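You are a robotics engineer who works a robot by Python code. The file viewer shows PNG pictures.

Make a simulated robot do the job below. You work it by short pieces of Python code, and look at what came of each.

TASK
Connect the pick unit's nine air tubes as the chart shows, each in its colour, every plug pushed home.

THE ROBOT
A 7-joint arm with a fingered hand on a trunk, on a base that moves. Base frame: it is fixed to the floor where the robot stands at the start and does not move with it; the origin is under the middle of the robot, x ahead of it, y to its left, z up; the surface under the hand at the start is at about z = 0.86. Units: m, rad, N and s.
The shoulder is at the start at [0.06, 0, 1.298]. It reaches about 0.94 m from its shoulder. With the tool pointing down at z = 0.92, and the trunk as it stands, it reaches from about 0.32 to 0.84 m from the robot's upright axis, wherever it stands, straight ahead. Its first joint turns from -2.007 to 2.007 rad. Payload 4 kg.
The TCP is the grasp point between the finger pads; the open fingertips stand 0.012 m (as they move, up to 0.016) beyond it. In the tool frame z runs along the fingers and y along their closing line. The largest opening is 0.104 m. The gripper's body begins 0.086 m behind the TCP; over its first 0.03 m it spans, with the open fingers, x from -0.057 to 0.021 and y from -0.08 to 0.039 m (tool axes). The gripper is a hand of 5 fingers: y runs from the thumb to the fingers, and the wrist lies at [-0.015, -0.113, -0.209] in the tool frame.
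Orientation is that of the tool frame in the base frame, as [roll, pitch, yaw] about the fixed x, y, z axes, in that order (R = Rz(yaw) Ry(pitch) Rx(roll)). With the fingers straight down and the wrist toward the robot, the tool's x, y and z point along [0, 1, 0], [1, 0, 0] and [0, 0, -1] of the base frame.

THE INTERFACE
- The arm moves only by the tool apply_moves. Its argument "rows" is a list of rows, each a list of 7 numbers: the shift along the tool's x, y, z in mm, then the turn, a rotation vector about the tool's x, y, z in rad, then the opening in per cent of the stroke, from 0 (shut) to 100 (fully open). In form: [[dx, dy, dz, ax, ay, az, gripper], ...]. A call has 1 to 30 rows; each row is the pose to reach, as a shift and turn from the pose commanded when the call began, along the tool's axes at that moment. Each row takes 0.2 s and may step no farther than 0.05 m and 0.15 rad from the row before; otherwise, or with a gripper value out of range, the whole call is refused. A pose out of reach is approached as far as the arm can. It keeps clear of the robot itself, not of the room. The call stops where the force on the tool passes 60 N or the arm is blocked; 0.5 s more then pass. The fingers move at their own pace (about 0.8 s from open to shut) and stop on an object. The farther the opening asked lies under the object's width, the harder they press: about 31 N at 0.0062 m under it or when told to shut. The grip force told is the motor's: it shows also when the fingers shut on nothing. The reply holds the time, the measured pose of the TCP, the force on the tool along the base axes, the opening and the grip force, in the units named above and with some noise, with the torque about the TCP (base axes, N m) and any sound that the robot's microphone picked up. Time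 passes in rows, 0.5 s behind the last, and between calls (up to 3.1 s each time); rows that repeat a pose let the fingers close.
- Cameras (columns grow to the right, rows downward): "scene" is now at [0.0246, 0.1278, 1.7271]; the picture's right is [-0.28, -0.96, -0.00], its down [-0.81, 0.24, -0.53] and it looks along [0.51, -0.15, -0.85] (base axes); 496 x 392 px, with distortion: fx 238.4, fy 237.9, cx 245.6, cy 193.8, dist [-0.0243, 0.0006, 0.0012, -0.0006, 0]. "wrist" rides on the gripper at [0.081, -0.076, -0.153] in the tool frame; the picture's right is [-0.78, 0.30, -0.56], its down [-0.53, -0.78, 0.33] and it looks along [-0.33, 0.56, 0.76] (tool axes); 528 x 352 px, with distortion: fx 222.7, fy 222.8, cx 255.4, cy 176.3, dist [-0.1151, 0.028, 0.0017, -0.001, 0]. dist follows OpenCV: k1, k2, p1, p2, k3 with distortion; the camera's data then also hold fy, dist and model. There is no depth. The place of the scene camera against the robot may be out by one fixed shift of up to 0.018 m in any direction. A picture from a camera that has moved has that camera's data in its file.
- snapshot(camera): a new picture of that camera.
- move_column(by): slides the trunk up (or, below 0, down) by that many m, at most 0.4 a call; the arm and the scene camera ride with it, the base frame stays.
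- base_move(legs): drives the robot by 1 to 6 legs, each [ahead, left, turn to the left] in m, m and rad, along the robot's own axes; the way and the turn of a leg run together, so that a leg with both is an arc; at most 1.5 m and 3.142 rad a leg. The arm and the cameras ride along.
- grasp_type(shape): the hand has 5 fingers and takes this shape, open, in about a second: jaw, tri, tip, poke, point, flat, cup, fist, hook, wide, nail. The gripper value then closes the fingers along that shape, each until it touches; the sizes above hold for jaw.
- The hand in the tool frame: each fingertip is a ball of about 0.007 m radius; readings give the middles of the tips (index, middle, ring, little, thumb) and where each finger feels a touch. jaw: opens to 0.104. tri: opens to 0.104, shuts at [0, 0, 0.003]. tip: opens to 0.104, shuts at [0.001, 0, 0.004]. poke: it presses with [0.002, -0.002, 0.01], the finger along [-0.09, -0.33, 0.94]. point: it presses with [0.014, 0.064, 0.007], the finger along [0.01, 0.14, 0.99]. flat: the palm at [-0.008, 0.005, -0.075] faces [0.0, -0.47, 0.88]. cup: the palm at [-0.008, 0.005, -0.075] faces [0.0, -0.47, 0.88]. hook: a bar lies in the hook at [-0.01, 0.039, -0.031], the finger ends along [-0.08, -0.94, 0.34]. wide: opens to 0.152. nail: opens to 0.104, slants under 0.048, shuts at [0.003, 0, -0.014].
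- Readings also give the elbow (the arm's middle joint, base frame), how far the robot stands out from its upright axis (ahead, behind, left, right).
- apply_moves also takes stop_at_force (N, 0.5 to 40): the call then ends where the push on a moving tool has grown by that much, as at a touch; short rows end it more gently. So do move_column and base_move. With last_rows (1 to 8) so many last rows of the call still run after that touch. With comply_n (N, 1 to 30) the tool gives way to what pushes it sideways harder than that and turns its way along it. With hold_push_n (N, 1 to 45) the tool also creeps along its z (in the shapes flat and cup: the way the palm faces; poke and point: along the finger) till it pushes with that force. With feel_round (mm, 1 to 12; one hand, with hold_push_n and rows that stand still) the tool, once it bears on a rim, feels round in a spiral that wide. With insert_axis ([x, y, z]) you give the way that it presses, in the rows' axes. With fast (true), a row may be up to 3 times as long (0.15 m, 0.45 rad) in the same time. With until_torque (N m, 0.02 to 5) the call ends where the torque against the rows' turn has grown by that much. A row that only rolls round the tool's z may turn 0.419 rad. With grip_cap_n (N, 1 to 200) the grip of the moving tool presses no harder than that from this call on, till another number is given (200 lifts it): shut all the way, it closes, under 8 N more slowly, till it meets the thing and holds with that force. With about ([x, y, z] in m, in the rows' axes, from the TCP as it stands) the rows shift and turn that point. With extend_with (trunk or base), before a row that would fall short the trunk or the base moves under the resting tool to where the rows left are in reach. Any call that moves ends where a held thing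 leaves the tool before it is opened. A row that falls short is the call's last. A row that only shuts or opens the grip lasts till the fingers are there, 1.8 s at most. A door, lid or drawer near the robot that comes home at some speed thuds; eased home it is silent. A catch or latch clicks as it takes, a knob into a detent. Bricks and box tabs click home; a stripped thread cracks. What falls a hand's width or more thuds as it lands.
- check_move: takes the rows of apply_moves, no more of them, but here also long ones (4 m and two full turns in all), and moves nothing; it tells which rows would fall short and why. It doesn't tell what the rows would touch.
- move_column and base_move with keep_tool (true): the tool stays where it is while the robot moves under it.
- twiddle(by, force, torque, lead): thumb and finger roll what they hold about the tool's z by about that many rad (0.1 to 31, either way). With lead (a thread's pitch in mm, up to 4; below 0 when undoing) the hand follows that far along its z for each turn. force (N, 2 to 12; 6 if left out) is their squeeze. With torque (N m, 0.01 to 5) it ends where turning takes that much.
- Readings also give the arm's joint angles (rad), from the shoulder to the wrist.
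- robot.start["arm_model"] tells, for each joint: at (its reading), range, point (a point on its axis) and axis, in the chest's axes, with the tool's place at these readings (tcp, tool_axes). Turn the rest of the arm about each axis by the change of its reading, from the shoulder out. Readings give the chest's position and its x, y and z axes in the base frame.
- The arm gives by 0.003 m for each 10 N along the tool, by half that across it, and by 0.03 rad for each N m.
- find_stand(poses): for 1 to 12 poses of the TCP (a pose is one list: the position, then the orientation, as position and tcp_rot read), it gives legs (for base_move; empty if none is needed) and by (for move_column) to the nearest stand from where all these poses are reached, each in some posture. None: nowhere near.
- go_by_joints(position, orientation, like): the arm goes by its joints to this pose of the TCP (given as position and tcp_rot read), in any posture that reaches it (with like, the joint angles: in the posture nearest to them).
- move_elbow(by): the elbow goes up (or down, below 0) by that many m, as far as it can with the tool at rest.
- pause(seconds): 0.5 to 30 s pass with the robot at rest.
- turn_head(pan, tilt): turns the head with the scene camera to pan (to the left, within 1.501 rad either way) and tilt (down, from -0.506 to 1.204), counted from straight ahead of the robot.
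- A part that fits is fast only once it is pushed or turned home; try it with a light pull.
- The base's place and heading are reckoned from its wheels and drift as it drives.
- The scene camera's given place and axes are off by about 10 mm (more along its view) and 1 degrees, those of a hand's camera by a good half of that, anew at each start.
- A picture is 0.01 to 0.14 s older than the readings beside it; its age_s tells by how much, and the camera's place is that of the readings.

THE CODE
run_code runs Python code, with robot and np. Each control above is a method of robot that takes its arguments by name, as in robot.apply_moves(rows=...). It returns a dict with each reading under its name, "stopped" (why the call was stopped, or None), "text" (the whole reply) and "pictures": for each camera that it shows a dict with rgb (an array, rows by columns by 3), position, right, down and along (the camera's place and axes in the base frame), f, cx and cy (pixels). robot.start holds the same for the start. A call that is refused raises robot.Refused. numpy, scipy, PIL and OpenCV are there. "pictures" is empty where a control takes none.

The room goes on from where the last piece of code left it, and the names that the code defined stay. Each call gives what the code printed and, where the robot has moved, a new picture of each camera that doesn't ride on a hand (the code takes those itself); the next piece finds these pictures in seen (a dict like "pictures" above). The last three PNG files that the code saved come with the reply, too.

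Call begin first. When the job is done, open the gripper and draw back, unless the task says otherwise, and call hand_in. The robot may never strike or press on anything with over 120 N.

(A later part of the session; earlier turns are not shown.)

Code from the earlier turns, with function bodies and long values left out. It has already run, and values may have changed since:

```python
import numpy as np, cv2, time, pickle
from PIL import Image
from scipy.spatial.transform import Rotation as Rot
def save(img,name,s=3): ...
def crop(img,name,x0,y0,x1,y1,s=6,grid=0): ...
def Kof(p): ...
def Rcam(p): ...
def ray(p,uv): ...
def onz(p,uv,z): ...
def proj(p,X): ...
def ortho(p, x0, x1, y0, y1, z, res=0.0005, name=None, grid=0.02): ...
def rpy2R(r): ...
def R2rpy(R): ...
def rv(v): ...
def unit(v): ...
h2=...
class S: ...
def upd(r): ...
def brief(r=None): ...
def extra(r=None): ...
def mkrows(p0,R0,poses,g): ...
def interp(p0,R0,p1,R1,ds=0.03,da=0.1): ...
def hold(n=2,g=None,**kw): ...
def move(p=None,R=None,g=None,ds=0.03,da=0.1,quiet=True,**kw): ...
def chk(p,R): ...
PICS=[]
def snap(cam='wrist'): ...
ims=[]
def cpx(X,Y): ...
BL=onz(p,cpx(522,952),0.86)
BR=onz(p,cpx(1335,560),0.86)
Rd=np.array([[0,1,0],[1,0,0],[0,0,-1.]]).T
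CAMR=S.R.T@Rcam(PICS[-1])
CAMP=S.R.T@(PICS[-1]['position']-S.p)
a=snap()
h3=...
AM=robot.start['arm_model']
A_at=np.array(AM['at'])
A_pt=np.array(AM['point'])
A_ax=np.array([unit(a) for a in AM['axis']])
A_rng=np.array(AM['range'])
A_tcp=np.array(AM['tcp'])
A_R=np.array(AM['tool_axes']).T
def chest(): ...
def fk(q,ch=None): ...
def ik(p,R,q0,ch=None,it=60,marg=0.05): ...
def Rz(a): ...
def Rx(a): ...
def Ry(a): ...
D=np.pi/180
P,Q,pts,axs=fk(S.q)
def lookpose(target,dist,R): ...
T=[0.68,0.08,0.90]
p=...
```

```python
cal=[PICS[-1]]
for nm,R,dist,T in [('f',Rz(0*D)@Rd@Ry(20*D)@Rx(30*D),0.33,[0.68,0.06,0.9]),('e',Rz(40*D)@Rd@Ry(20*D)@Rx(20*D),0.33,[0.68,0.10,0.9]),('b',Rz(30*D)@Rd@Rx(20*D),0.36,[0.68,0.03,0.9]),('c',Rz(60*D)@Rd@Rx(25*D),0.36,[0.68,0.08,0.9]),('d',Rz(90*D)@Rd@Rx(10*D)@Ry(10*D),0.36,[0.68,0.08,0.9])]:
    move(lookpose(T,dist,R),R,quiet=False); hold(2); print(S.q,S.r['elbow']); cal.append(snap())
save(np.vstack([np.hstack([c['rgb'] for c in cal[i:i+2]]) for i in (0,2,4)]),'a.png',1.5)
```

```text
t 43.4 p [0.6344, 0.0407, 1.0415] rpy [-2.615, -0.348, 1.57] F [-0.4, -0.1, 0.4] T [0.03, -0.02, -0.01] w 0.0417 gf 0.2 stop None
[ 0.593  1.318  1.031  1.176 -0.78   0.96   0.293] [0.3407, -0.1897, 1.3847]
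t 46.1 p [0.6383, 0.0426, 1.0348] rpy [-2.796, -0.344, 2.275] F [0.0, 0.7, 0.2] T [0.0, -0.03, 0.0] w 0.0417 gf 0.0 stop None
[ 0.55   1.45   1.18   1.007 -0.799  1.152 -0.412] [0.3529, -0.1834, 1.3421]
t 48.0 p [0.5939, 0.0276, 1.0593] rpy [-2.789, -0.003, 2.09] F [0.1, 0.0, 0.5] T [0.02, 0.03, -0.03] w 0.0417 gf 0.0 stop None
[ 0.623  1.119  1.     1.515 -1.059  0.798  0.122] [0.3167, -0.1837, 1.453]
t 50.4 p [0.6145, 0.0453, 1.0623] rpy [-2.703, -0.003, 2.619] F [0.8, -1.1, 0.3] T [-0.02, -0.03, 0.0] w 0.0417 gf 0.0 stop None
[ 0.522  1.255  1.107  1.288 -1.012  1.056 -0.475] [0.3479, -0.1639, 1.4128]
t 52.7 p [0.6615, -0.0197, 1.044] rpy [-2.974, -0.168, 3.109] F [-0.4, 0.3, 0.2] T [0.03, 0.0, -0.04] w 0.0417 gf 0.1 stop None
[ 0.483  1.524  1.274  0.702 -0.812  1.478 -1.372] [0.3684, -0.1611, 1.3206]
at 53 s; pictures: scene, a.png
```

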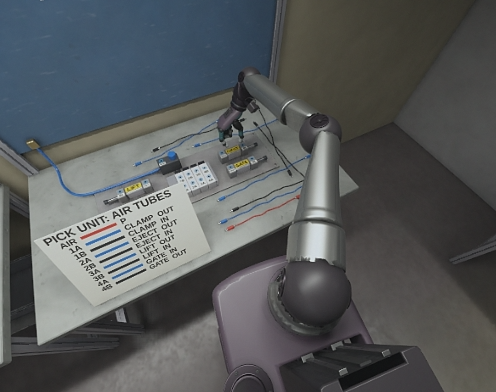

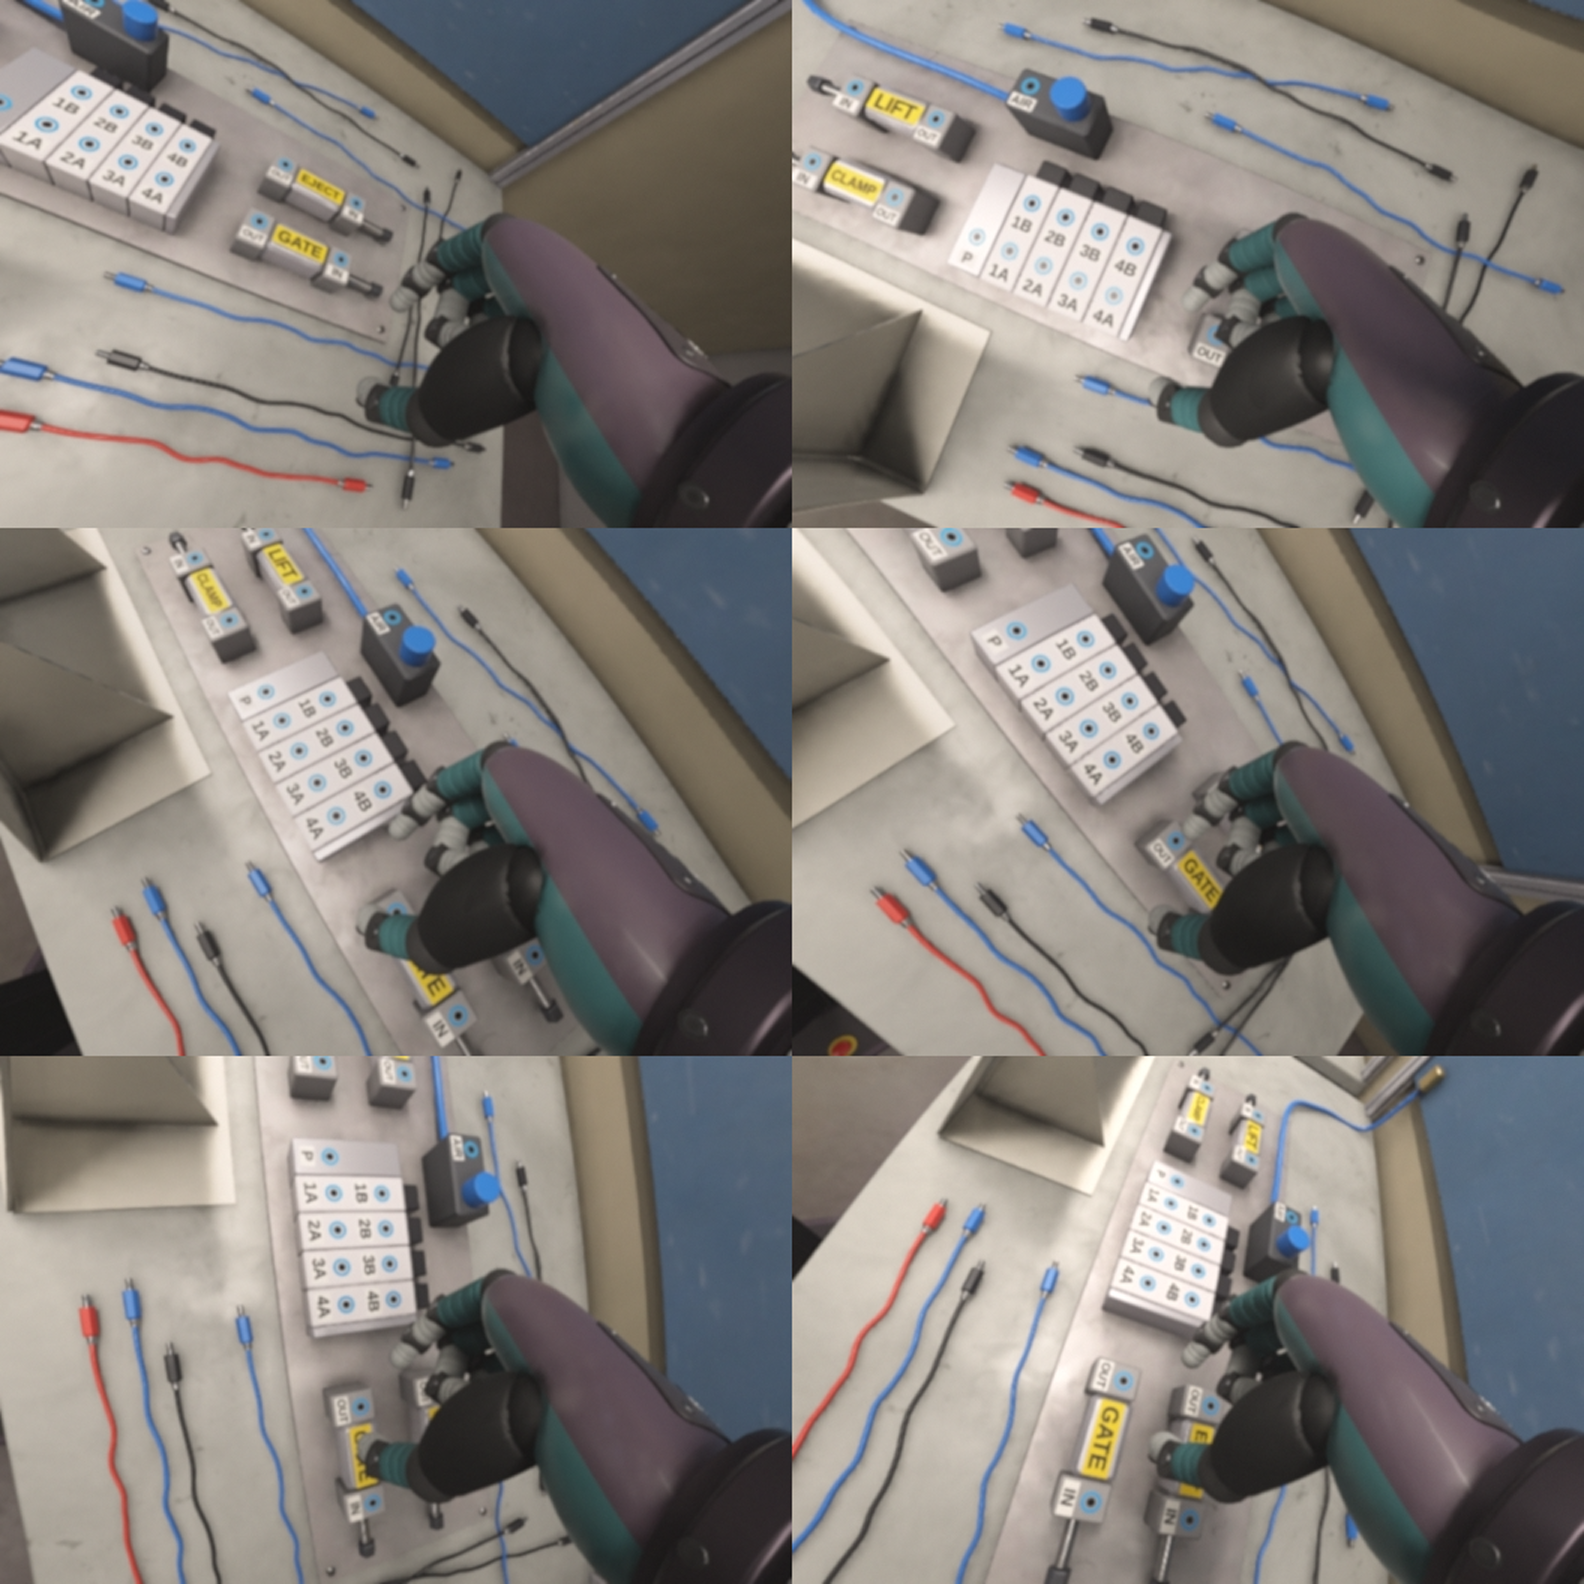

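```python
for i in range(4):
    hold(1); a=snap(); print(S.p,S.r['tcp_rot'],a['position'],a['along'],S.R.T@(a['position']-S.p))
obs0=[{'1B':(81,92),'2B':(119,111),'3B':(154,129),'4B':(187,146),'1A':(46,125),'2A':(89,144),'3A':(128,162),'4A':(164,179),'EO':(285,164),'EI':(356,203),'GO':(259,221),'GI':(341,259)},
{'1B':(1031,203),'2B':(1065,217),'3B':(1099,231),'4B':(1135,246),'P':(977,236),'1A':(1009,251),'2A':(1043,265),'3A':(1078,280),'4A':(1113,295),'AIR':(1030,86),'LO':(935,118),'LI':(855,87),'CO':(894,197),'CI':(812,161)},
{'P':(266,691),'1A':(281,720),'2A':(298,751),'3A':(317,783),'4A':(336,816),'1B':(327,699),'2B':(344,728),'3B':(363,758),'4B':(382,790),'AIR':(392,617),'CO':(229,620),'CI':(194,558),'LO':(303,591),'GI':(458,1015),'EI':(534,955)},
{'P':(1016,630),'1A':(1040,663),'2A':(1064,696),'3A':(1088,728),'4A':(1112,760),'1B':(1085,639),'2B':(1107,670),'3B':(1130,701),'4B':(1152,731),'AIR':(1145,550),'GO':(1176,840)},
{'P':(329,1156),'1A':(333,1193),'2A':(337,1230),'3A':(341,1267),'4A':(345,1304),'1B':(381,1193),'2B':(385,1229),'3B':(389,1264),'4B':(393,1299),'AIR':(471,1149),'GO':(361,1406),'GI':(372,1502)},
{'P':(1177,1181),'1A':(1170,1203),'2A':(1163,1228),'3A':(1155,1254),'4A':(1147,1283),'1B':(1208,1220),'2B':(1203,1245),'3B':(1198,1271),'4B':(1192,1299),'AIR':(1293,1218),'GO':(1123,1381),'GI':(1091,1502),'EO':(1210,1405),'EI':(1189,1520)}]
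def ringc(img,uv,r=8):
    f=img.astype(float); c=(f[...,2]+f[...,1])/2-f[...,0]
    uv=np.array(uv,float)
    for _ in range(5):
        x0,y0=int(round(uv[0])),int(round(uv[1])); R_=int(r)+2
        ys,xs=np.mgrid[max(0,y0-R_):min(img.shape[0],y0+R_+1),max(0,x0-R_):min(img.shape[1],x0+R_+1)]
        cc=c[ys,xs]; m=np.hypot(xs-uv[0],ys-uv[1])<=r
        bg=np.percentile(cc[m],15); w=np.clip(cc-bg-0.25*(cc[m].max()-bg),0,None)*m
        uv=np.array([(w*xs).sum(),(w*ys).sum()])/w.sum()
    return uv
OBS=[]
for i,o in enumerate(obs0):
    for k,(X,Y) in o.items():
        uv=np.array([(X-792*(i%2)+.5)/1.5-.5,(Y-528*(i//2)+.5)/1.5-.5]); u2=ringc(cal[i]['rgb'],uv)
        if np.linalg.norm(u2-uv)>1.2: print(i,k,uv,u2)
        OBS.append((i,k,u2))
from scipy.optimize import least_squares
def corr(p,x):
    q=dict(p); Rc=Rcam(p); R2=Rc@rv(x[3:6]); q['position']=p['position']+Rc@x[:3]; q['right'],q['down'],q['along']=R2.T; return q
names=sorted({k for _,k,_ in OBS})
def tri(ps,uvs):
    A=np.zeros((3,3));b=np.zeros(3)
    for p,uv in zip(ps,uvs):
        d=ray(p,uv)[0]; M=np.eye(3)-np.outer(d,d); A+=M;b+=M@p['position']
    return np.linalg.solve(A,b)
X0=np.array([onz(cal[[i for i,k,u in OBS if k==n][0]],[u for i,k,u in OBS if k==n][0],0.9) for n in names])
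def res(x):
    cs=[corr(c,x[:6]) for c in cal]; X=x[6:].reshape(-1,3)
    return np.r_[np.concatenate([proj(cs[i],X[names.index(k)])-u for i,k,u in OBS]),x[:3]/0.006*0.3,x[3:6]/0.01*0.3,(X[:,2]-0.9)*0.5]
s=least_squares(res,np.r_[np.zeros(6),X0.ravel()]); print(s.x[:6],np.sqrt(np.mean(s.fun[:2*len(OBS)]**2)))
print(np.sqrt(np.diag(np.linalg.inv(s.jac.T@s.jac)))[:6]*0.4)
for n,X in zip(names,s.x[6:].reshape(-1,3)): print(n,X)
r_=s.fun[:2*len(OBS)].reshape(-1,2)
for i in range(6): print(i,r_[[o[0]==i for o in OBS]].mean(0),r_[[o[0]==i for o in OBS]].std(0))
```

```text
[ 0.6616 -0.0197  1.0437] [-2.968, -0.169, 3.107] [ 0.6075 -0.0672  1.219 ] [ 0.202   0.4099 -0.8894] [ 0.0812 -0.0769 -0.153 ]
[ 0.6616 -0.0196  1.0437] [-2.968, -0.169, 3.107] [ 0.6075 -0.0672  1.2191] [ 0.2021  0.4099 -0.8894] [ 0.0812 -0.077  -0.1531]
[ 0.6616 -0.0197  1.0437] [-2.968, -0.169, 3.107] [ 0.6075 -0.0672  1.2191] [ 0.2021  0.4099 -0.8894] [ 0.0812 -0.0769 -0.1531]
[ 0.6616 -0.0196  1.0437] [-2.968, -0.169, 3.107] [ 0.6075 -0.0672  1.2191] [ 0.2021  0.4099 -0.8894] [ 0.0812 -0.077  -0.1531]
5 AIR [333.8333 107.8333] [336.6441 120.0917]
[-0.0012 -0.0039  0.0084  0.0166 -0.0103 -0.0057] 0.8496436066194493
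[0.0006 0.0008 0.0008 0.0024 0.0017 0.0016]
1A [0.6087 0.208  0.9133]
1B [0.6572 0.2161 0.9144]
2A [0.615  0.1724 0.9138]
2B [0.6635 0.1807 0.9144]
3A [0.6214 0.1371 0.9135]
3B [0.6697 0.1458 0.9145]
4A [0.6277 0.1018 0.9138]
4B [0.6759 0.1105 0.9147]
AIR [0.7665 0.2959 0.9072]
CI [0.5679 0.4557 0.9021]
CO [0.5867 0.3494 0.9036]
EI [ 0.7525 -0.0824  0.9151]
EO [0.7325 0.0176 0.918 ]
GI [ 0.6656 -0.0984  0.9137]
GO [0.648  0.003  0.9132]
LI [0.6585 0.4749 0.9   ]
LO [0.6769 0.3657 0.9034]
P [0.6025 0.2421 0.9146]
0 [ 0.0114 -0.0614] [0.4302 0.126 ]
1 [0.012  0.0201] [1.0476 0.8374]
2 [ 0.2739 -0.1148] [0.8154 0.407 ]
3 [-0.1717  0.1936] [0.4086 0.1649]
4 [-0.4804  0.0154] [0.2896 0.2225]
5 [ 0.1917 -0.1031] [1.07   1.8371]
at 54 s; pictures: scene
```

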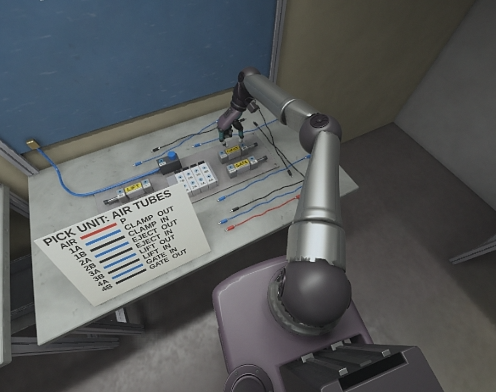

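```python
OBS=[o for o in OBS if not(o[0]==5 and o[1]=='AIR')]
for c in cal: print(c['tR'].T@(c['position']-c['tp']), Rot.from_matrix(CAMR.T@c['tR'].T@Rcam(c)).as_rotvec(), c['odo'])
CAMP=np.mean([c['tR'].T@(c['position']-c['tp']) for c in cal],0)
CAMR=Rot.from_matrix([c['tR'].T@Rcam(c) for c in cal]).mean().as_matrix(); print(CAMP,CAMR)
def fromtool(c):
    q=dict(c); q['position']=c['tp']+c['tR']@CAMP; q['right'],q['down'],q['along']=(c['tR']@CAMR).T; return q
for mode in (0,1):
    cc=cal if mode==0 else [fromtool(c) for c in cal]
    def res(x):
        cs=[corr(c,x[:6]) for c in cc]; X=x[6:].reshape(-1,3)
        return np.r_[np.concatenate([proj(cs[i],X[names.index(k)])-u for i,k,u in OBS]),x[:3]/0.006*0.3,x[3:6]/0.01*0.3,(X[:,2]-0.9)*0.5]
    s=least_squares(res,np.r_[np.zeros(6),X0.ravel()],loss='soft_l1',f_scale=0.5); print(mode,s.x[:6],np.sqrt(np.mean(s.fun[:2*len(OBS)]**2)))
    r_=s.fun[:2*len(OBS)].reshape(-1,2)
    for i in range(6): print(i,r_[[o[0]==i for o in OBS]].mean(0),r_[[o[0]==i for o in OBS]].std(0))
    if mode==0:
        CX=s.x[:6].copy(); PORT=dict(zip(names,s.x[6:].reshape(-1,3)))
        for n in names: print(n,PORT[n])
```

```text
[ 0.082  -0.0768 -0.1533] [ 0.0018 -0.0021 -0.0018] [0.0011, -0.0024, 0.001]
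[ 0.0812 -0.0761 -0.1519] [ 0.0023 -0.0002 -0.0016] [0.0011, -0.0024, 0.001]
[ 0.0811 -0.0768 -0.1524] [ 0.0013 -0.0011 -0.0002] [0.0011, -0.0024, 0.001]
[ 0.0822 -0.0754 -0.1506] [ 0.0017  0.0005 -0.001 ] [0.0011, -0.0024, 0.001]
[ 0.08   -0.0751 -0.1516] [ 0.0024  0.0007 -0.0016] [0.0011, -0.0024, 0.001]
[ 0.0811 -0.077  -0.1531] [ 0.002   0.0013 -0.0029] [0.0011, -0.0024, 0.001]
[ 0.0813 -0.0762 -0.1521] [[-0.7765 -0.5347 -0.3333]
 [ 0.2961 -0.7766  0.5561]
 [-0.5562  0.3332  0.7613]]
0 [-0.0017 -0.0057  0.0071  0.0082 -0.0075 -0.0013] 0.2711902173681811
0 [-0.0279 -0.0678] [0.3333 0.0748]
1 [0.0358 0.1205] [0.1492 0.1271]
2 [ 0.1092 -0.3788] [0.1956 0.2205]
3 [0.0681 0.1927] [0.1368 0.1263]
4 [-0.515  0.032] [0.1613 0.1653]
5 [0.1703 0.0897] [0.1218 0.095 ]
1A [0.6093 0.207  0.9145]
1B [0.6578 0.215  0.9151]
2A [0.6154 0.1717 0.9147]
2B [0.664  0.1798 0.9151]
3A [0.6216 0.1366 0.9141]
3B [0.67  0.145 0.915]
4A [0.6276 0.1012 0.9146]
4B [0.676  0.1096 0.9153]
AIR [0.7497 0.2759 0.935 ]
CI [0.5699 0.4521 0.9038]
CO [0.5879 0.3471 0.9053]
EI [ 0.7522 -0.0845  0.9155]
EO [0.7338 0.0166 0.9164]
GI [ 0.6644 -0.0997  0.9153]
GO [0.6477 0.002  0.9136]
LI [0.6598 0.4726 0.9   ]
LO [0.6776 0.3627 0.9049]
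P [0.6033 0.2416 0.9151]
1 [-0.0014 -0.0021  0.0049  0.0156 -0.0077  0.0007] 0.26398177795614536
0 [-0.0319 -0.0689] [0.1809 0.1107]
1 [ 0.2691 -0.0461] [0.2522 0.1142]
2 [-0.1538 -0.2381] [0.145  0.2497]
3 [-0.3422  0.386 ] [0.1317 0.2152]
4 [0.0559 0.0712] [0.1397 0.1437]
5 [0.1982 0.0167] [0.2245 0.1154]
at 54 s; pictures: none, as the robot has not moved
```

```python
h4=r'''
def campose(c):
    a=fromtool(c); q=dict(c)
    q['position']=(a['position']+c['position'])/2
    q['right'],q['down'],q['along']=Rot.from_matrix([Rcam(a),Rcam(c)]).mean().as_matrix().T
    return q
def C(c): return corr(campose(c),CX)
'''
exec(h4)
cc=[campose(c) for c in cal]
def res(x):
    cs=[corr(c,x[:6]) for c in cc]; X=x[6:].reshape(-1,3)
    return np.r_[np.concatenate([proj(cs[i],X[names.index(k)])-u for i,k,u in OBS]),x[:3]/0.006*0.3,x[3:6]/0.01*0.3,(X[:,2]-0.9)*0.5]
s=least_squares(res,np.r_[np.zeros(6),X0.ravel()],loss='soft_l1',f_scale=0.5); print(s.x[:6],np.sqrt(np.mean(s.fun[:2*len(OBS)]**2)))
CX=s.x[:6].copy(); PORT=dict(zip(names,s.x[6:].reshape(-1,3)))
move([0.58,-0.05,1.06],Rd@Ry(20*D)@Rx(20*D))
R=Rd@Ry(25*D)@Rx(20*D)
p=np.array([0.50,-0.03,0.92]); print(p+R@CAMP,chk(p,R))
move(p,R,quiet=False); hold(2); a=snap(); save(a['rgb'],'a.png',3)
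ortho(C(a),0.37,0.58,-0.06,0.16,0.866,res=0.0002,name='o.png',grid=0.01)
```

```text
[-0.0015 -0.004   0.006   0.0117 -0.0078 -0.0001] 0.22793260578804383
[ 0.4804 -0.0278  1.1075] every row is in reach
fingertips at the last pose, as now bent (base frame): [[0.523, -0.026, 0.909], [0.511, -0.059, 0.959], [0.511, -0.077, 0.96], [0.512, -0.09, 0.96], [0.471, -0.035, 0.927]]
t 60.0 p [0.5016, -0.0298, 0.9193] rpy [-2.793, -0.432, 1.575] F [0.0, -0.6, -0.4] T [-0.01, 0.01, -0.03] w 0.0417 gf 0.1 stop None
at 61 s; pictures: scene, a.png, o.png
```

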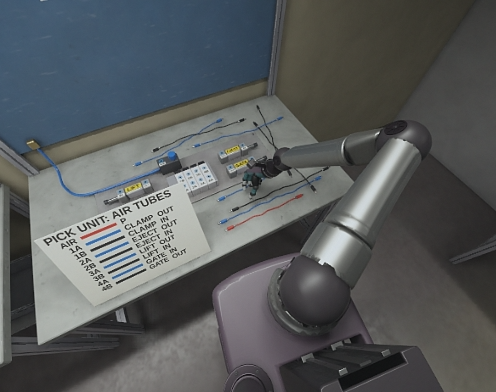

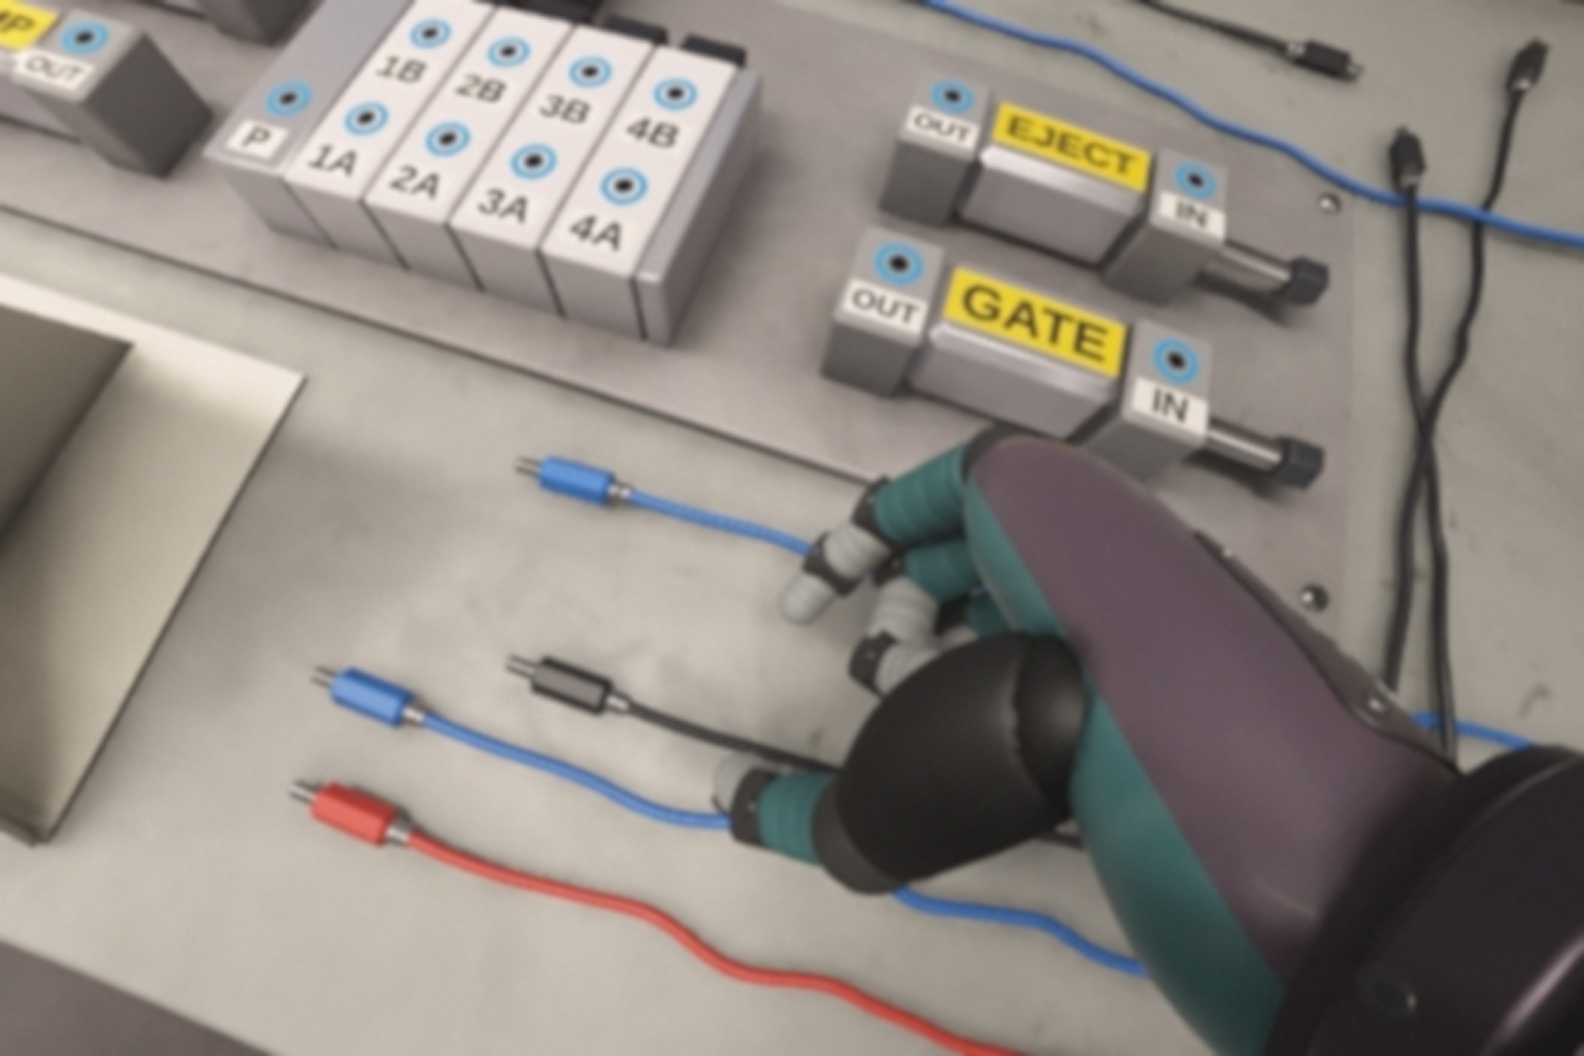

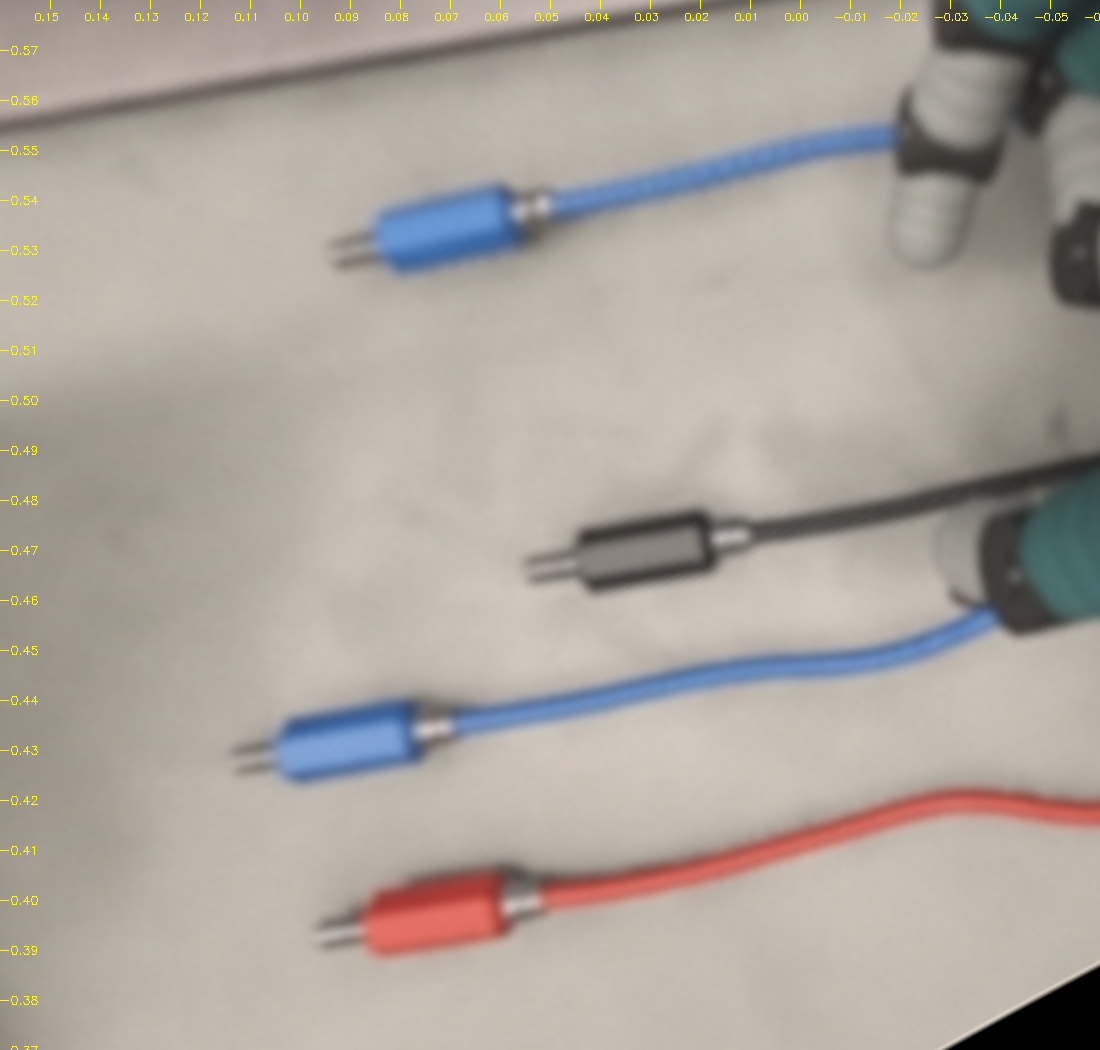

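```python
def mp(i,X,Y): return ((X-792*(i%2)+.5)/1.5-.5,(Y-528*(i//2)+.5)/1.5-.5)
CC=[C(c) for c in cal]; ca=C(a)
def ap(X,Y): return ((X+.5)/3-.5,(Y+.5)/3-.5)
print('foot rear',tri([CC[1],CC[2],CC[3],CC[4],CC[5],ca],[mp(1,990,331),mp(2,210,773),mp(3,955,727),mp(4,234,1203),mp(5,1091,1193),ap(303,377)]))
print('foot front',tri([CC[1],CC[2],CC[4],CC[5],ca],[mp(1,921,492),mp(2,43,860),mp(4,8,1211),mp(5,938,1134),ap(40,845)]))
print('gusset',tri([CC[1],CC[2],CC[3],CC[4],CC[5],ca],[mp(1,921,311),mp(2,172,716),mp(3,889,659),mp(4,217,1124),mp(5,1104,1145),ap(133,345)]))
print('red plug',tri([CC[2],CC[3],CC[4],CC[5],ca],[mp(2,123,930),mp(3,890,908),mp(4,89,1322),mp(5,935,1217),ap(354,813)]))
print('blue plug',tri([CC[1],CC[2],CC[3],CC[4],CC[5],ca],[mp(1,1096,385),mp(2,259,881),mp(3,1033,831),mp(4,244,1329),mp(5,1050,1279),ap(576,480)]))
print('knob',tri([CC[1],CC[2],CC[3],CC[4],CC[5]],[mp(1,1068,91),mp(2,419,641),mp(3,1180,578),mp(4,485,1186),mp(5,1297,1238)]))
print('bolt',tri([CC[0],CC[3],CC[4],ca],[mp(0,381,328),mp(3,1226,985),mp(4,330,1571),ap(1314,597)]))
sc=seen['scene']; crop(sc['rgb'],'a.png',90,90,370,250,5,grid=10)
```

```text
foot rear [0.518  0.1991 0.8621]
foot front [0.3282 0.1696 0.8582]
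gusset [0.4936 0.2798 0.8621]
red plug [0.3975 0.0735 0.8657]
blue plug [0.5351 0.0724 0.8652]
knob [0.7552 0.2279 0.956 ]
bolt [ 0.6348 -0.2051  0.8708]
at 61 s; pictures: a.png
```

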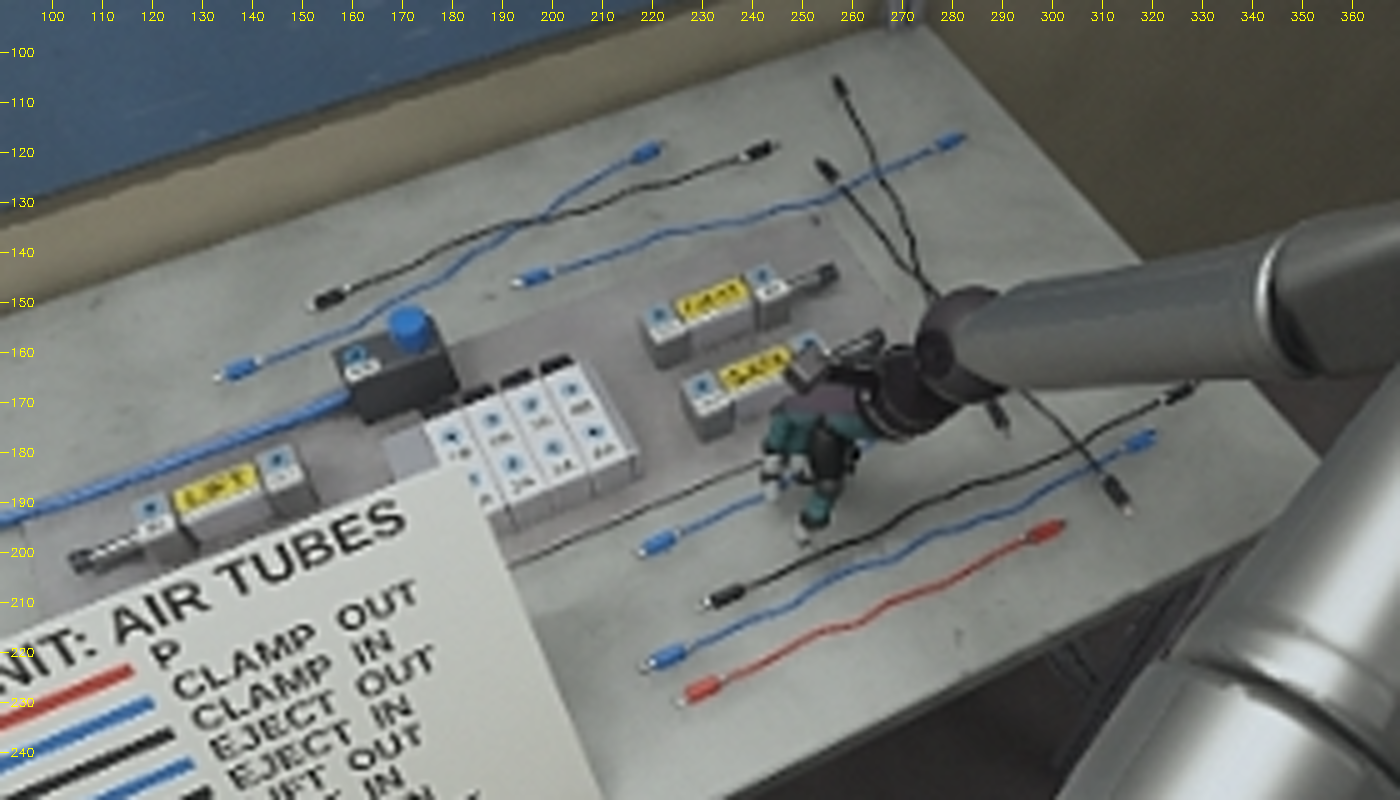

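```python
def sp(X,Y): return (90+(X+.5)/5-.5,90+(Y+.5)/5-.5)
so={'1B':(451,437),'2B':(492,420),'3B':(531,404),'4B':(571,389),'2A':(513,464),'3A':(553,447),'4A':(595,431),'AIR':(355,355),'EO':(658,315),'EI':(762,275),'GO':(702,386)}
SO=[(PORT[k],sp(*v)) for k,v in so.items()]+[(np.array([0.3975,0.0735,0.866]),sp(702,690)),(np.array([0.5351,0.0724,0.866]),sp(657,543)),(np.array([0.7552,0.2279,0.956]),sp(409,320)),(np.array([0.3282,0.1696,0.86]),cpx(1335,560))]
def res(x):
    c=corr(sc,x); return np.r_[np.concatenate([proj(c,X)-u for X,u in SO]),x[:3]/0.012*0.3,x[3:]/0.017*0.3]
s=least_squares(res,np.zeros(6)); SX=s.x; print(SX,s.fun[:-6].round(1))
def SC(c): return corr(c,SX)
s0=SC(robot.start['pictures']['scene'])
BL=onz(s0,cpx(522,952),0.86); BR=onz(s0,cpx(1335,560),0.86); print(BL,BR,np.linalg.norm(BL-BR))
for z in (1.12,1.13,1.14):
    TL=onz(s0,cpx(88,487),z); TR=onz(s0,cpx(1142,78),z); print(z,TL,TR,np.linalg.norm(TL-TR),np.linalg.norm(TL-BL))
TH=9.8*D; U=np.array([np.cos(TH),np.sin(TH),0]); V=np.array([-np.sin(TH),np.cos(TH),0]); Z=np.array([0,0,1.]); RT=np.array([U,V,Z]).T
def uv(X): return np.array(X)@RT
for n in names: print(n,uv(PORT[n]))
for nm,px in [('far right',(825/3,285/3)),('far left',(85/3,520/3)),('near left',(110/3,1035/3))]: print(nm,uv(onz(s0,px,0.86)))
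print('near right',uv(onz(SC(sc),sp(1345,465),0.86)))
print('LI',uv(onz(SC(sc),sp(150,509),0.914)),'LO',uv(onz(SC(sc),sp(277,459),0.914)))
ortho(s0,0.25,1.2,-0.55,0.85,0.866,res=0.001,name='o0.png',grid=0.05)
```

```text
[-0.0082  0.0022 -0.0044 -0.0172  0.0208  0.0132] [ 0.2 -0.3  0.1 -0.1  0.2  0.   0.  -0.   0.  -0.2  0.1 -0.  -0.3 -0.1  0.6 -0.1  0.2 -0.  -0.3  0.3 -0.3 -0.1 -0.2 -0.8  0.2 -0.3 -0.3  0.4 -0.1  1.3]
[0.2579 0.5828 0.86  ] [0.3306 0.1681 0.86  ] 0.4210068271345395
1.12 [0.4092 0.6127 1.12  ] [0.4773 0.1899 1.12  ] 0.4282328062908522 0.30230688194517563
1.13 [0.4029 0.6049 1.13  ] [0.4698 0.189  1.13  ] 0.42120812886922177 0.3072555786603486
1.14 [0.3965 0.5971 1.14  ] [0.4623 0.1881 1.14  ] 0.4141834514475911 0.31276935868959044
1A [0.6354 0.1004 0.9146]
1B [0.6847 0.0999 0.9154]
2A [0.6353 0.0643 0.915 ]
2B [0.6847 0.0639 0.9155]
3A [0.6354 0.0284 0.9146]
3B [0.6846 0.0284 0.9155]
4A [ 0.6353 -0.0076  0.9151]
4B [ 0.6845 -0.0076  0.9159]
AIR [0.7854 0.1439 0.9367]
CI [0.6384 0.3468 0.9066]
CO [0.6381 0.2399 0.9086]
EI [ 0.7265 -0.2117  0.916 ]
EO [ 0.7252 -0.1092  0.9173]
GI [ 0.6374 -0.2118  0.9156]
GO [ 0.638  -0.1089  0.9146]
LI [0.7309 0.3554 0.9   ]
LO [0.7287 0.24   0.9084]
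P [0.6353 0.1357 0.9151]
far right [ 1.0266 -0.5797  0.86  ]
far left [1.0581 0.7079 0.86  ]
near left [0.3175 0.7127 0.86  ]
near right [ 0.3362 -0.6003  0.86  ]
LI [0.7279 0.3424 0.914 ] LO [0.7292 0.2374 0.914 ]
at 61 s; pictures: o0.png
```

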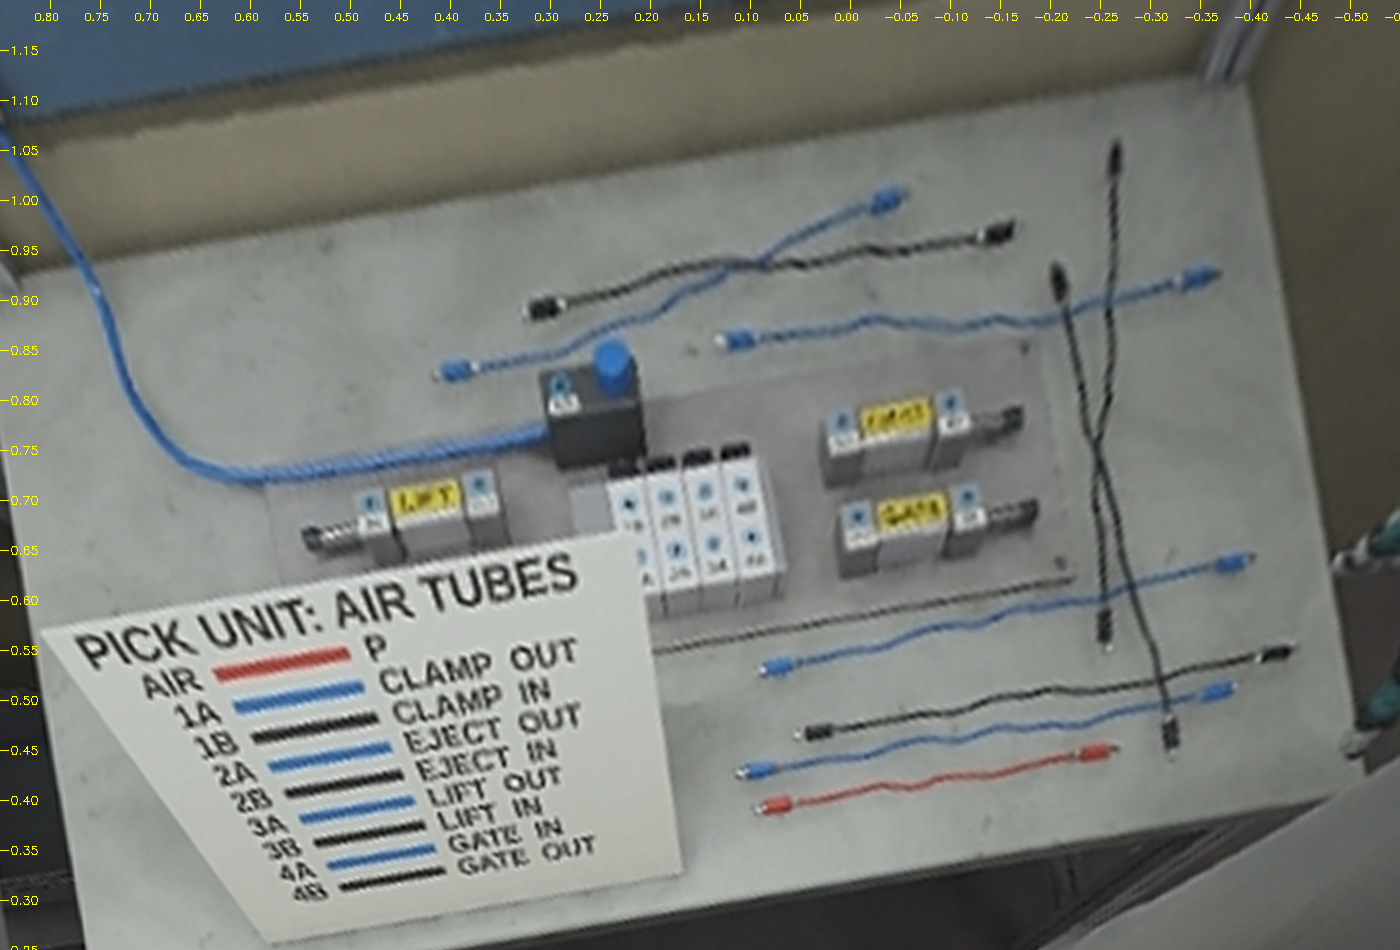

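```python
h5=r'''
def W(u,v,z): return RT@np.array([u,v,z],float)
BOX={'table':([0.33,-0.6,0.80],[1.05,0.72,0.86]),'plate':([0.576,-0.33,0.8],[0.83,0.46,0.869]),
'manif':([0.603,-0.036,0.8],[0.732,0.156,0.915]),'gate':([0.608,-0.29,0.8],[0.652,-0.09,0.915]),'eject':([0.696,-0.29,0.8],[0.742,-0.09,0.915]),
'clamp':([0.608,0.218,0.8],[0.652,0.42,0.915]),'lift':([0.696,0.218,0.8],[0.742,0.42,0.915]),'reg':([0.757,0.07,0.8],[0.803,0.163,0.937]),'knob':([0.766,0.079,0.8],[0.80,0.113,0.957]),
'hose':([0.77,0.16,0.8],[0.795,0.6,0.90]),'wall':([1.03,-0.7,0.0],[1.5,1.0,2.5]),'foot':([0.35,0.107,0.8],[0.545,0.532,0.864])}
CH0=np.array([0.354,0.32,0.86]); CHd=unit([0.141,0,0.27]); CHn=np.array([CHd[2],0,-CHd[0]])
def boxd(P,lo,hi):
    d=np.maximum(np.array(lo)-P,P-np.array(hi)); return np.linalg.norm(np.maximum(d,0),axis=-1)+np.minimum(d.max(-1),0)
PLUGGED=set()
def envd(P):
    P=P@RT; o={k:boxd(P,*b) for k,b in BOX.items()}
    Q=P-CH0; o['chart']=boxd(np.c_[Q@CHd,Q[:,1],Q@CHn],[0,-0.214,-0.004],[0.308,0.214,0.004])
    o['gusset']=boxd(P,[0.40,0.185,0.8],[0.535,0.455,1.0])
    for n in PLUGGED:
        c=uv(PORT[n]); d=np.c_[np.hypot(P[:,0]-c[0],P[:,1]-c[1]),np.maximum(P[:,2]-c[2]-0.03,0)]
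        o['plug'+n]=np.linalg.norm(d,axis=1)-0.007
    return o
def seg(a,b,ra,rb,n): return [list(np.array(a)+(np.array(b)-np.array(a))*t)+[ra+(rb-ra)*t] for t in np.linspace(0,1,n)]
def handS(w=0.012):
    y=w/2+0.007; d=y-0.013
    s=seg([0,y,0.004],[0.004,0.028+d*.8,-0.013],.007,.009,4)+seg([0.004,0.028+d*.8,-0.013],[0.009,0.042+d*.4,-0.035],.009,.01,3)+seg([0.009,0.042+d*.4,-0.035],[0.014,0.035,-0.078],.01,.011,4)
    s+=seg([0,-y,0.003],[0.002,-0.034-d*.7,-0.018],.008,.011,4)+seg([0.002,-0.034-d*.7,-0.018],[0.005,-0.042-d*.4,-0.05],.011,.014,3)+seg([0.005,-0.042-d*.4,-0.05],[0.008,-0.025,-0.09],.014,.02,3)
    for x,dy,dz in((-0.008,0,0),(-0.027,-0.003,-0.002),(-0.045,-0.009,-0.006)):
        s+=seg([x,0.025+dy,-0.027+dz],[x,0.002+dy,-0.03+dz],.01,.009,3)+seg([x,0.025+dy,-0.027+dz],[x-0.002,0.035+dy,-0.075+dz],.01,.011,4)
    for x in(-0.04,-0.017,0.005): s+=seg([x,0.025,-0.085],[x,-0.04,-0.125],.018,.022,4)
    s+=seg([-0.015,-0.06,-0.14],[-0.014,-0.113,-0.211],.045,.055,4)
    s+=[[0.081,-0.076,-0.153,0.028]]+seg([0.081,-0.085,-0.165],[0.02,-0.1,-0.19],.022,.02,3)
    return np.array(s)
def clear(p,R,q=None,w=0.012,skip=0,n=3,ch=None):
    H=handS(w); P=p+H[:,:3]@R.T; r=H[:,3]; lab=['h%d'%i for i in range(len(H))]
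    if q is not None:
        _,_,pts,_=fk(q,ch); A=np.array(seg(pts[5],pts[3],.05,.065,8)+seg(pts[3],pts[1],.07,.07,6)); P=np.vstack([P,A[:,:3]]); r=np.r_[r,A[:,3]]; lab+=['arm%d'%i for i in range(len(A))]
    o=envd(P); out=sorted([(round(float((d-r).min()),4),k,lab[int((d-r).argmin())]) for k,d in o.items()])
    return out[:n]
def Rpick(az,tilt):
    # stem points along table azimuth az; tilt>0: stem on the tool's +x side, hand leaning back over the tube
    s=RT@np.array([np.cos(az),np.sin(az),0]); z=-Z*np.cos(tilt)+s*np.sin(tilt); x=s*np.cos(tilt)+Z*np.sin(tilt)
    return np.array([x,np.cross(z,x),z]).T
'''
exec(h5)
for n,(u_,v_) in {'CO':(0.638,0.2375),'CI':(0.638,0.3405),'LO':(0.727,0.2375),'LI':(0.727,0.3405)}.items(): PORT[n]=W(u_,v_,0.915)
H=handS(0.0417); im=crop(a['rgb'],None,200,100,528,352,4)
for h in H[:-8]:
    X=a['tp']+a['tR']@h[:3]; u_=proj(ca,X); d=np.linalg.norm(X-ca['position'])
    cv2.circle(im,(int((u_[0]-200+.5)*4),int((u_[1]-100+.5)*4)),int(h[3]/d*222*4),(255,255,0),1)
Image.fromarray(im).save('a.png')
for t in (25,35,42):
    R=Rpick(90*D,t*D); p=W(0.50,0.05,0.895); print(t,clear(p,R,S.q,w=0.02))
    move(p,R,g=20); r=move(p-Z*0.04,R,ds=0.002,stop_at_force=1.5); brief(); extra()
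    move(p,R)
```

```text
25 [(0.0243, 'table', 'h11'), (0.0281, 'chart', 'h58'), (0.0507, 'plate', 'h3')]
  off by 0.0043 m 0.012 rad
  > joints allow a turn about the tool's z of: [3.84, -5.585]
STOPPED stopped in row 15: the force on the tool changed by as much as was asked; the commanded pose now lies on the row's line, as far along as the tool got
t 65.7 p [0.4836, 0.135, 0.8734] rpy [3.142, -0.437, 1.739] F [0.0, -0.2, -1.1] T [0.01, 0.0, -0.01] w 0.0221 gf 0.1 stop stopped in row 15: the force on the tool changed by as much as was asked; the commanded pose now lies on the row's line, as far along as the tool got
  > joints allow a turn about the tool's z of: [3.84, -5.585]
  > stopped in row 15: the force on the tool changed by as much as was asked; the commanded pose now lies on the row's line, as far along as the tool got
35 [(0.0245, 'table', 'h11'), (0.0504, 'plate', 'h3'), (0.051, 'manif', 'h6')]
STOPPED stopped in row 14: the force on the tool changed by as much as was asked; the commanded pose now lies on the row's line, as far along as the tool got
t 71.0 p [0.4835, 0.1336, 0.872] rpy [3.141, -0.609, 1.741] F [0.1, -0.1, -0.1] T [0.02, 0.0, 0.0] w 0.0216 gf 0.0 stop stopped in row 14: the force on the tool changed by as much as was asked; the commanded pose now lies on the row's line, as far along as the tool got
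  > touch: [-, -, -, -, [-0.0056, -0.0207, 0.0122]]
  > joints allow a turn about the tool's z of: [3.84, -5.585]
  > stopped in row 14: the force on the tool changed by as much as was asked; the commanded pose now lies on the row's line, as far along as the tool got
42 [(0.0194, 'table', 'h35'), (0.05, 'plate', 'h3'), (0.0506, 'manif', 'h6')]
STOPPED stopped in row 14: the force on the tool changed by as much as was asked; the commanded pose now lies on the row's line, as far along as the tool got
t 76.1 p [0.4854, 0.1354, 0.8724] rpy [-3.139, -0.734, 1.746] F [-0.1, 0.7, 0.9] T [0.0, 0.05, 0.02] w 0.0219 gf 0.0 stop stopped in row 14: the force on the tool changed by as much as was asked; the commanded pose now lies on the row's line, as far along as the tool got
  > touch: [-, -, -, -, [-0.0049, -0.0206, 0.0116]]
  > joints allow a turn about the tool's z of: [3.84, -5.411]
  > stopped in row 14: the force on the tool changed by as much as was asked; the commanded pose now lies on the row's line, as far along as the tool got
at 77 s; pictures: scene, a.png
```

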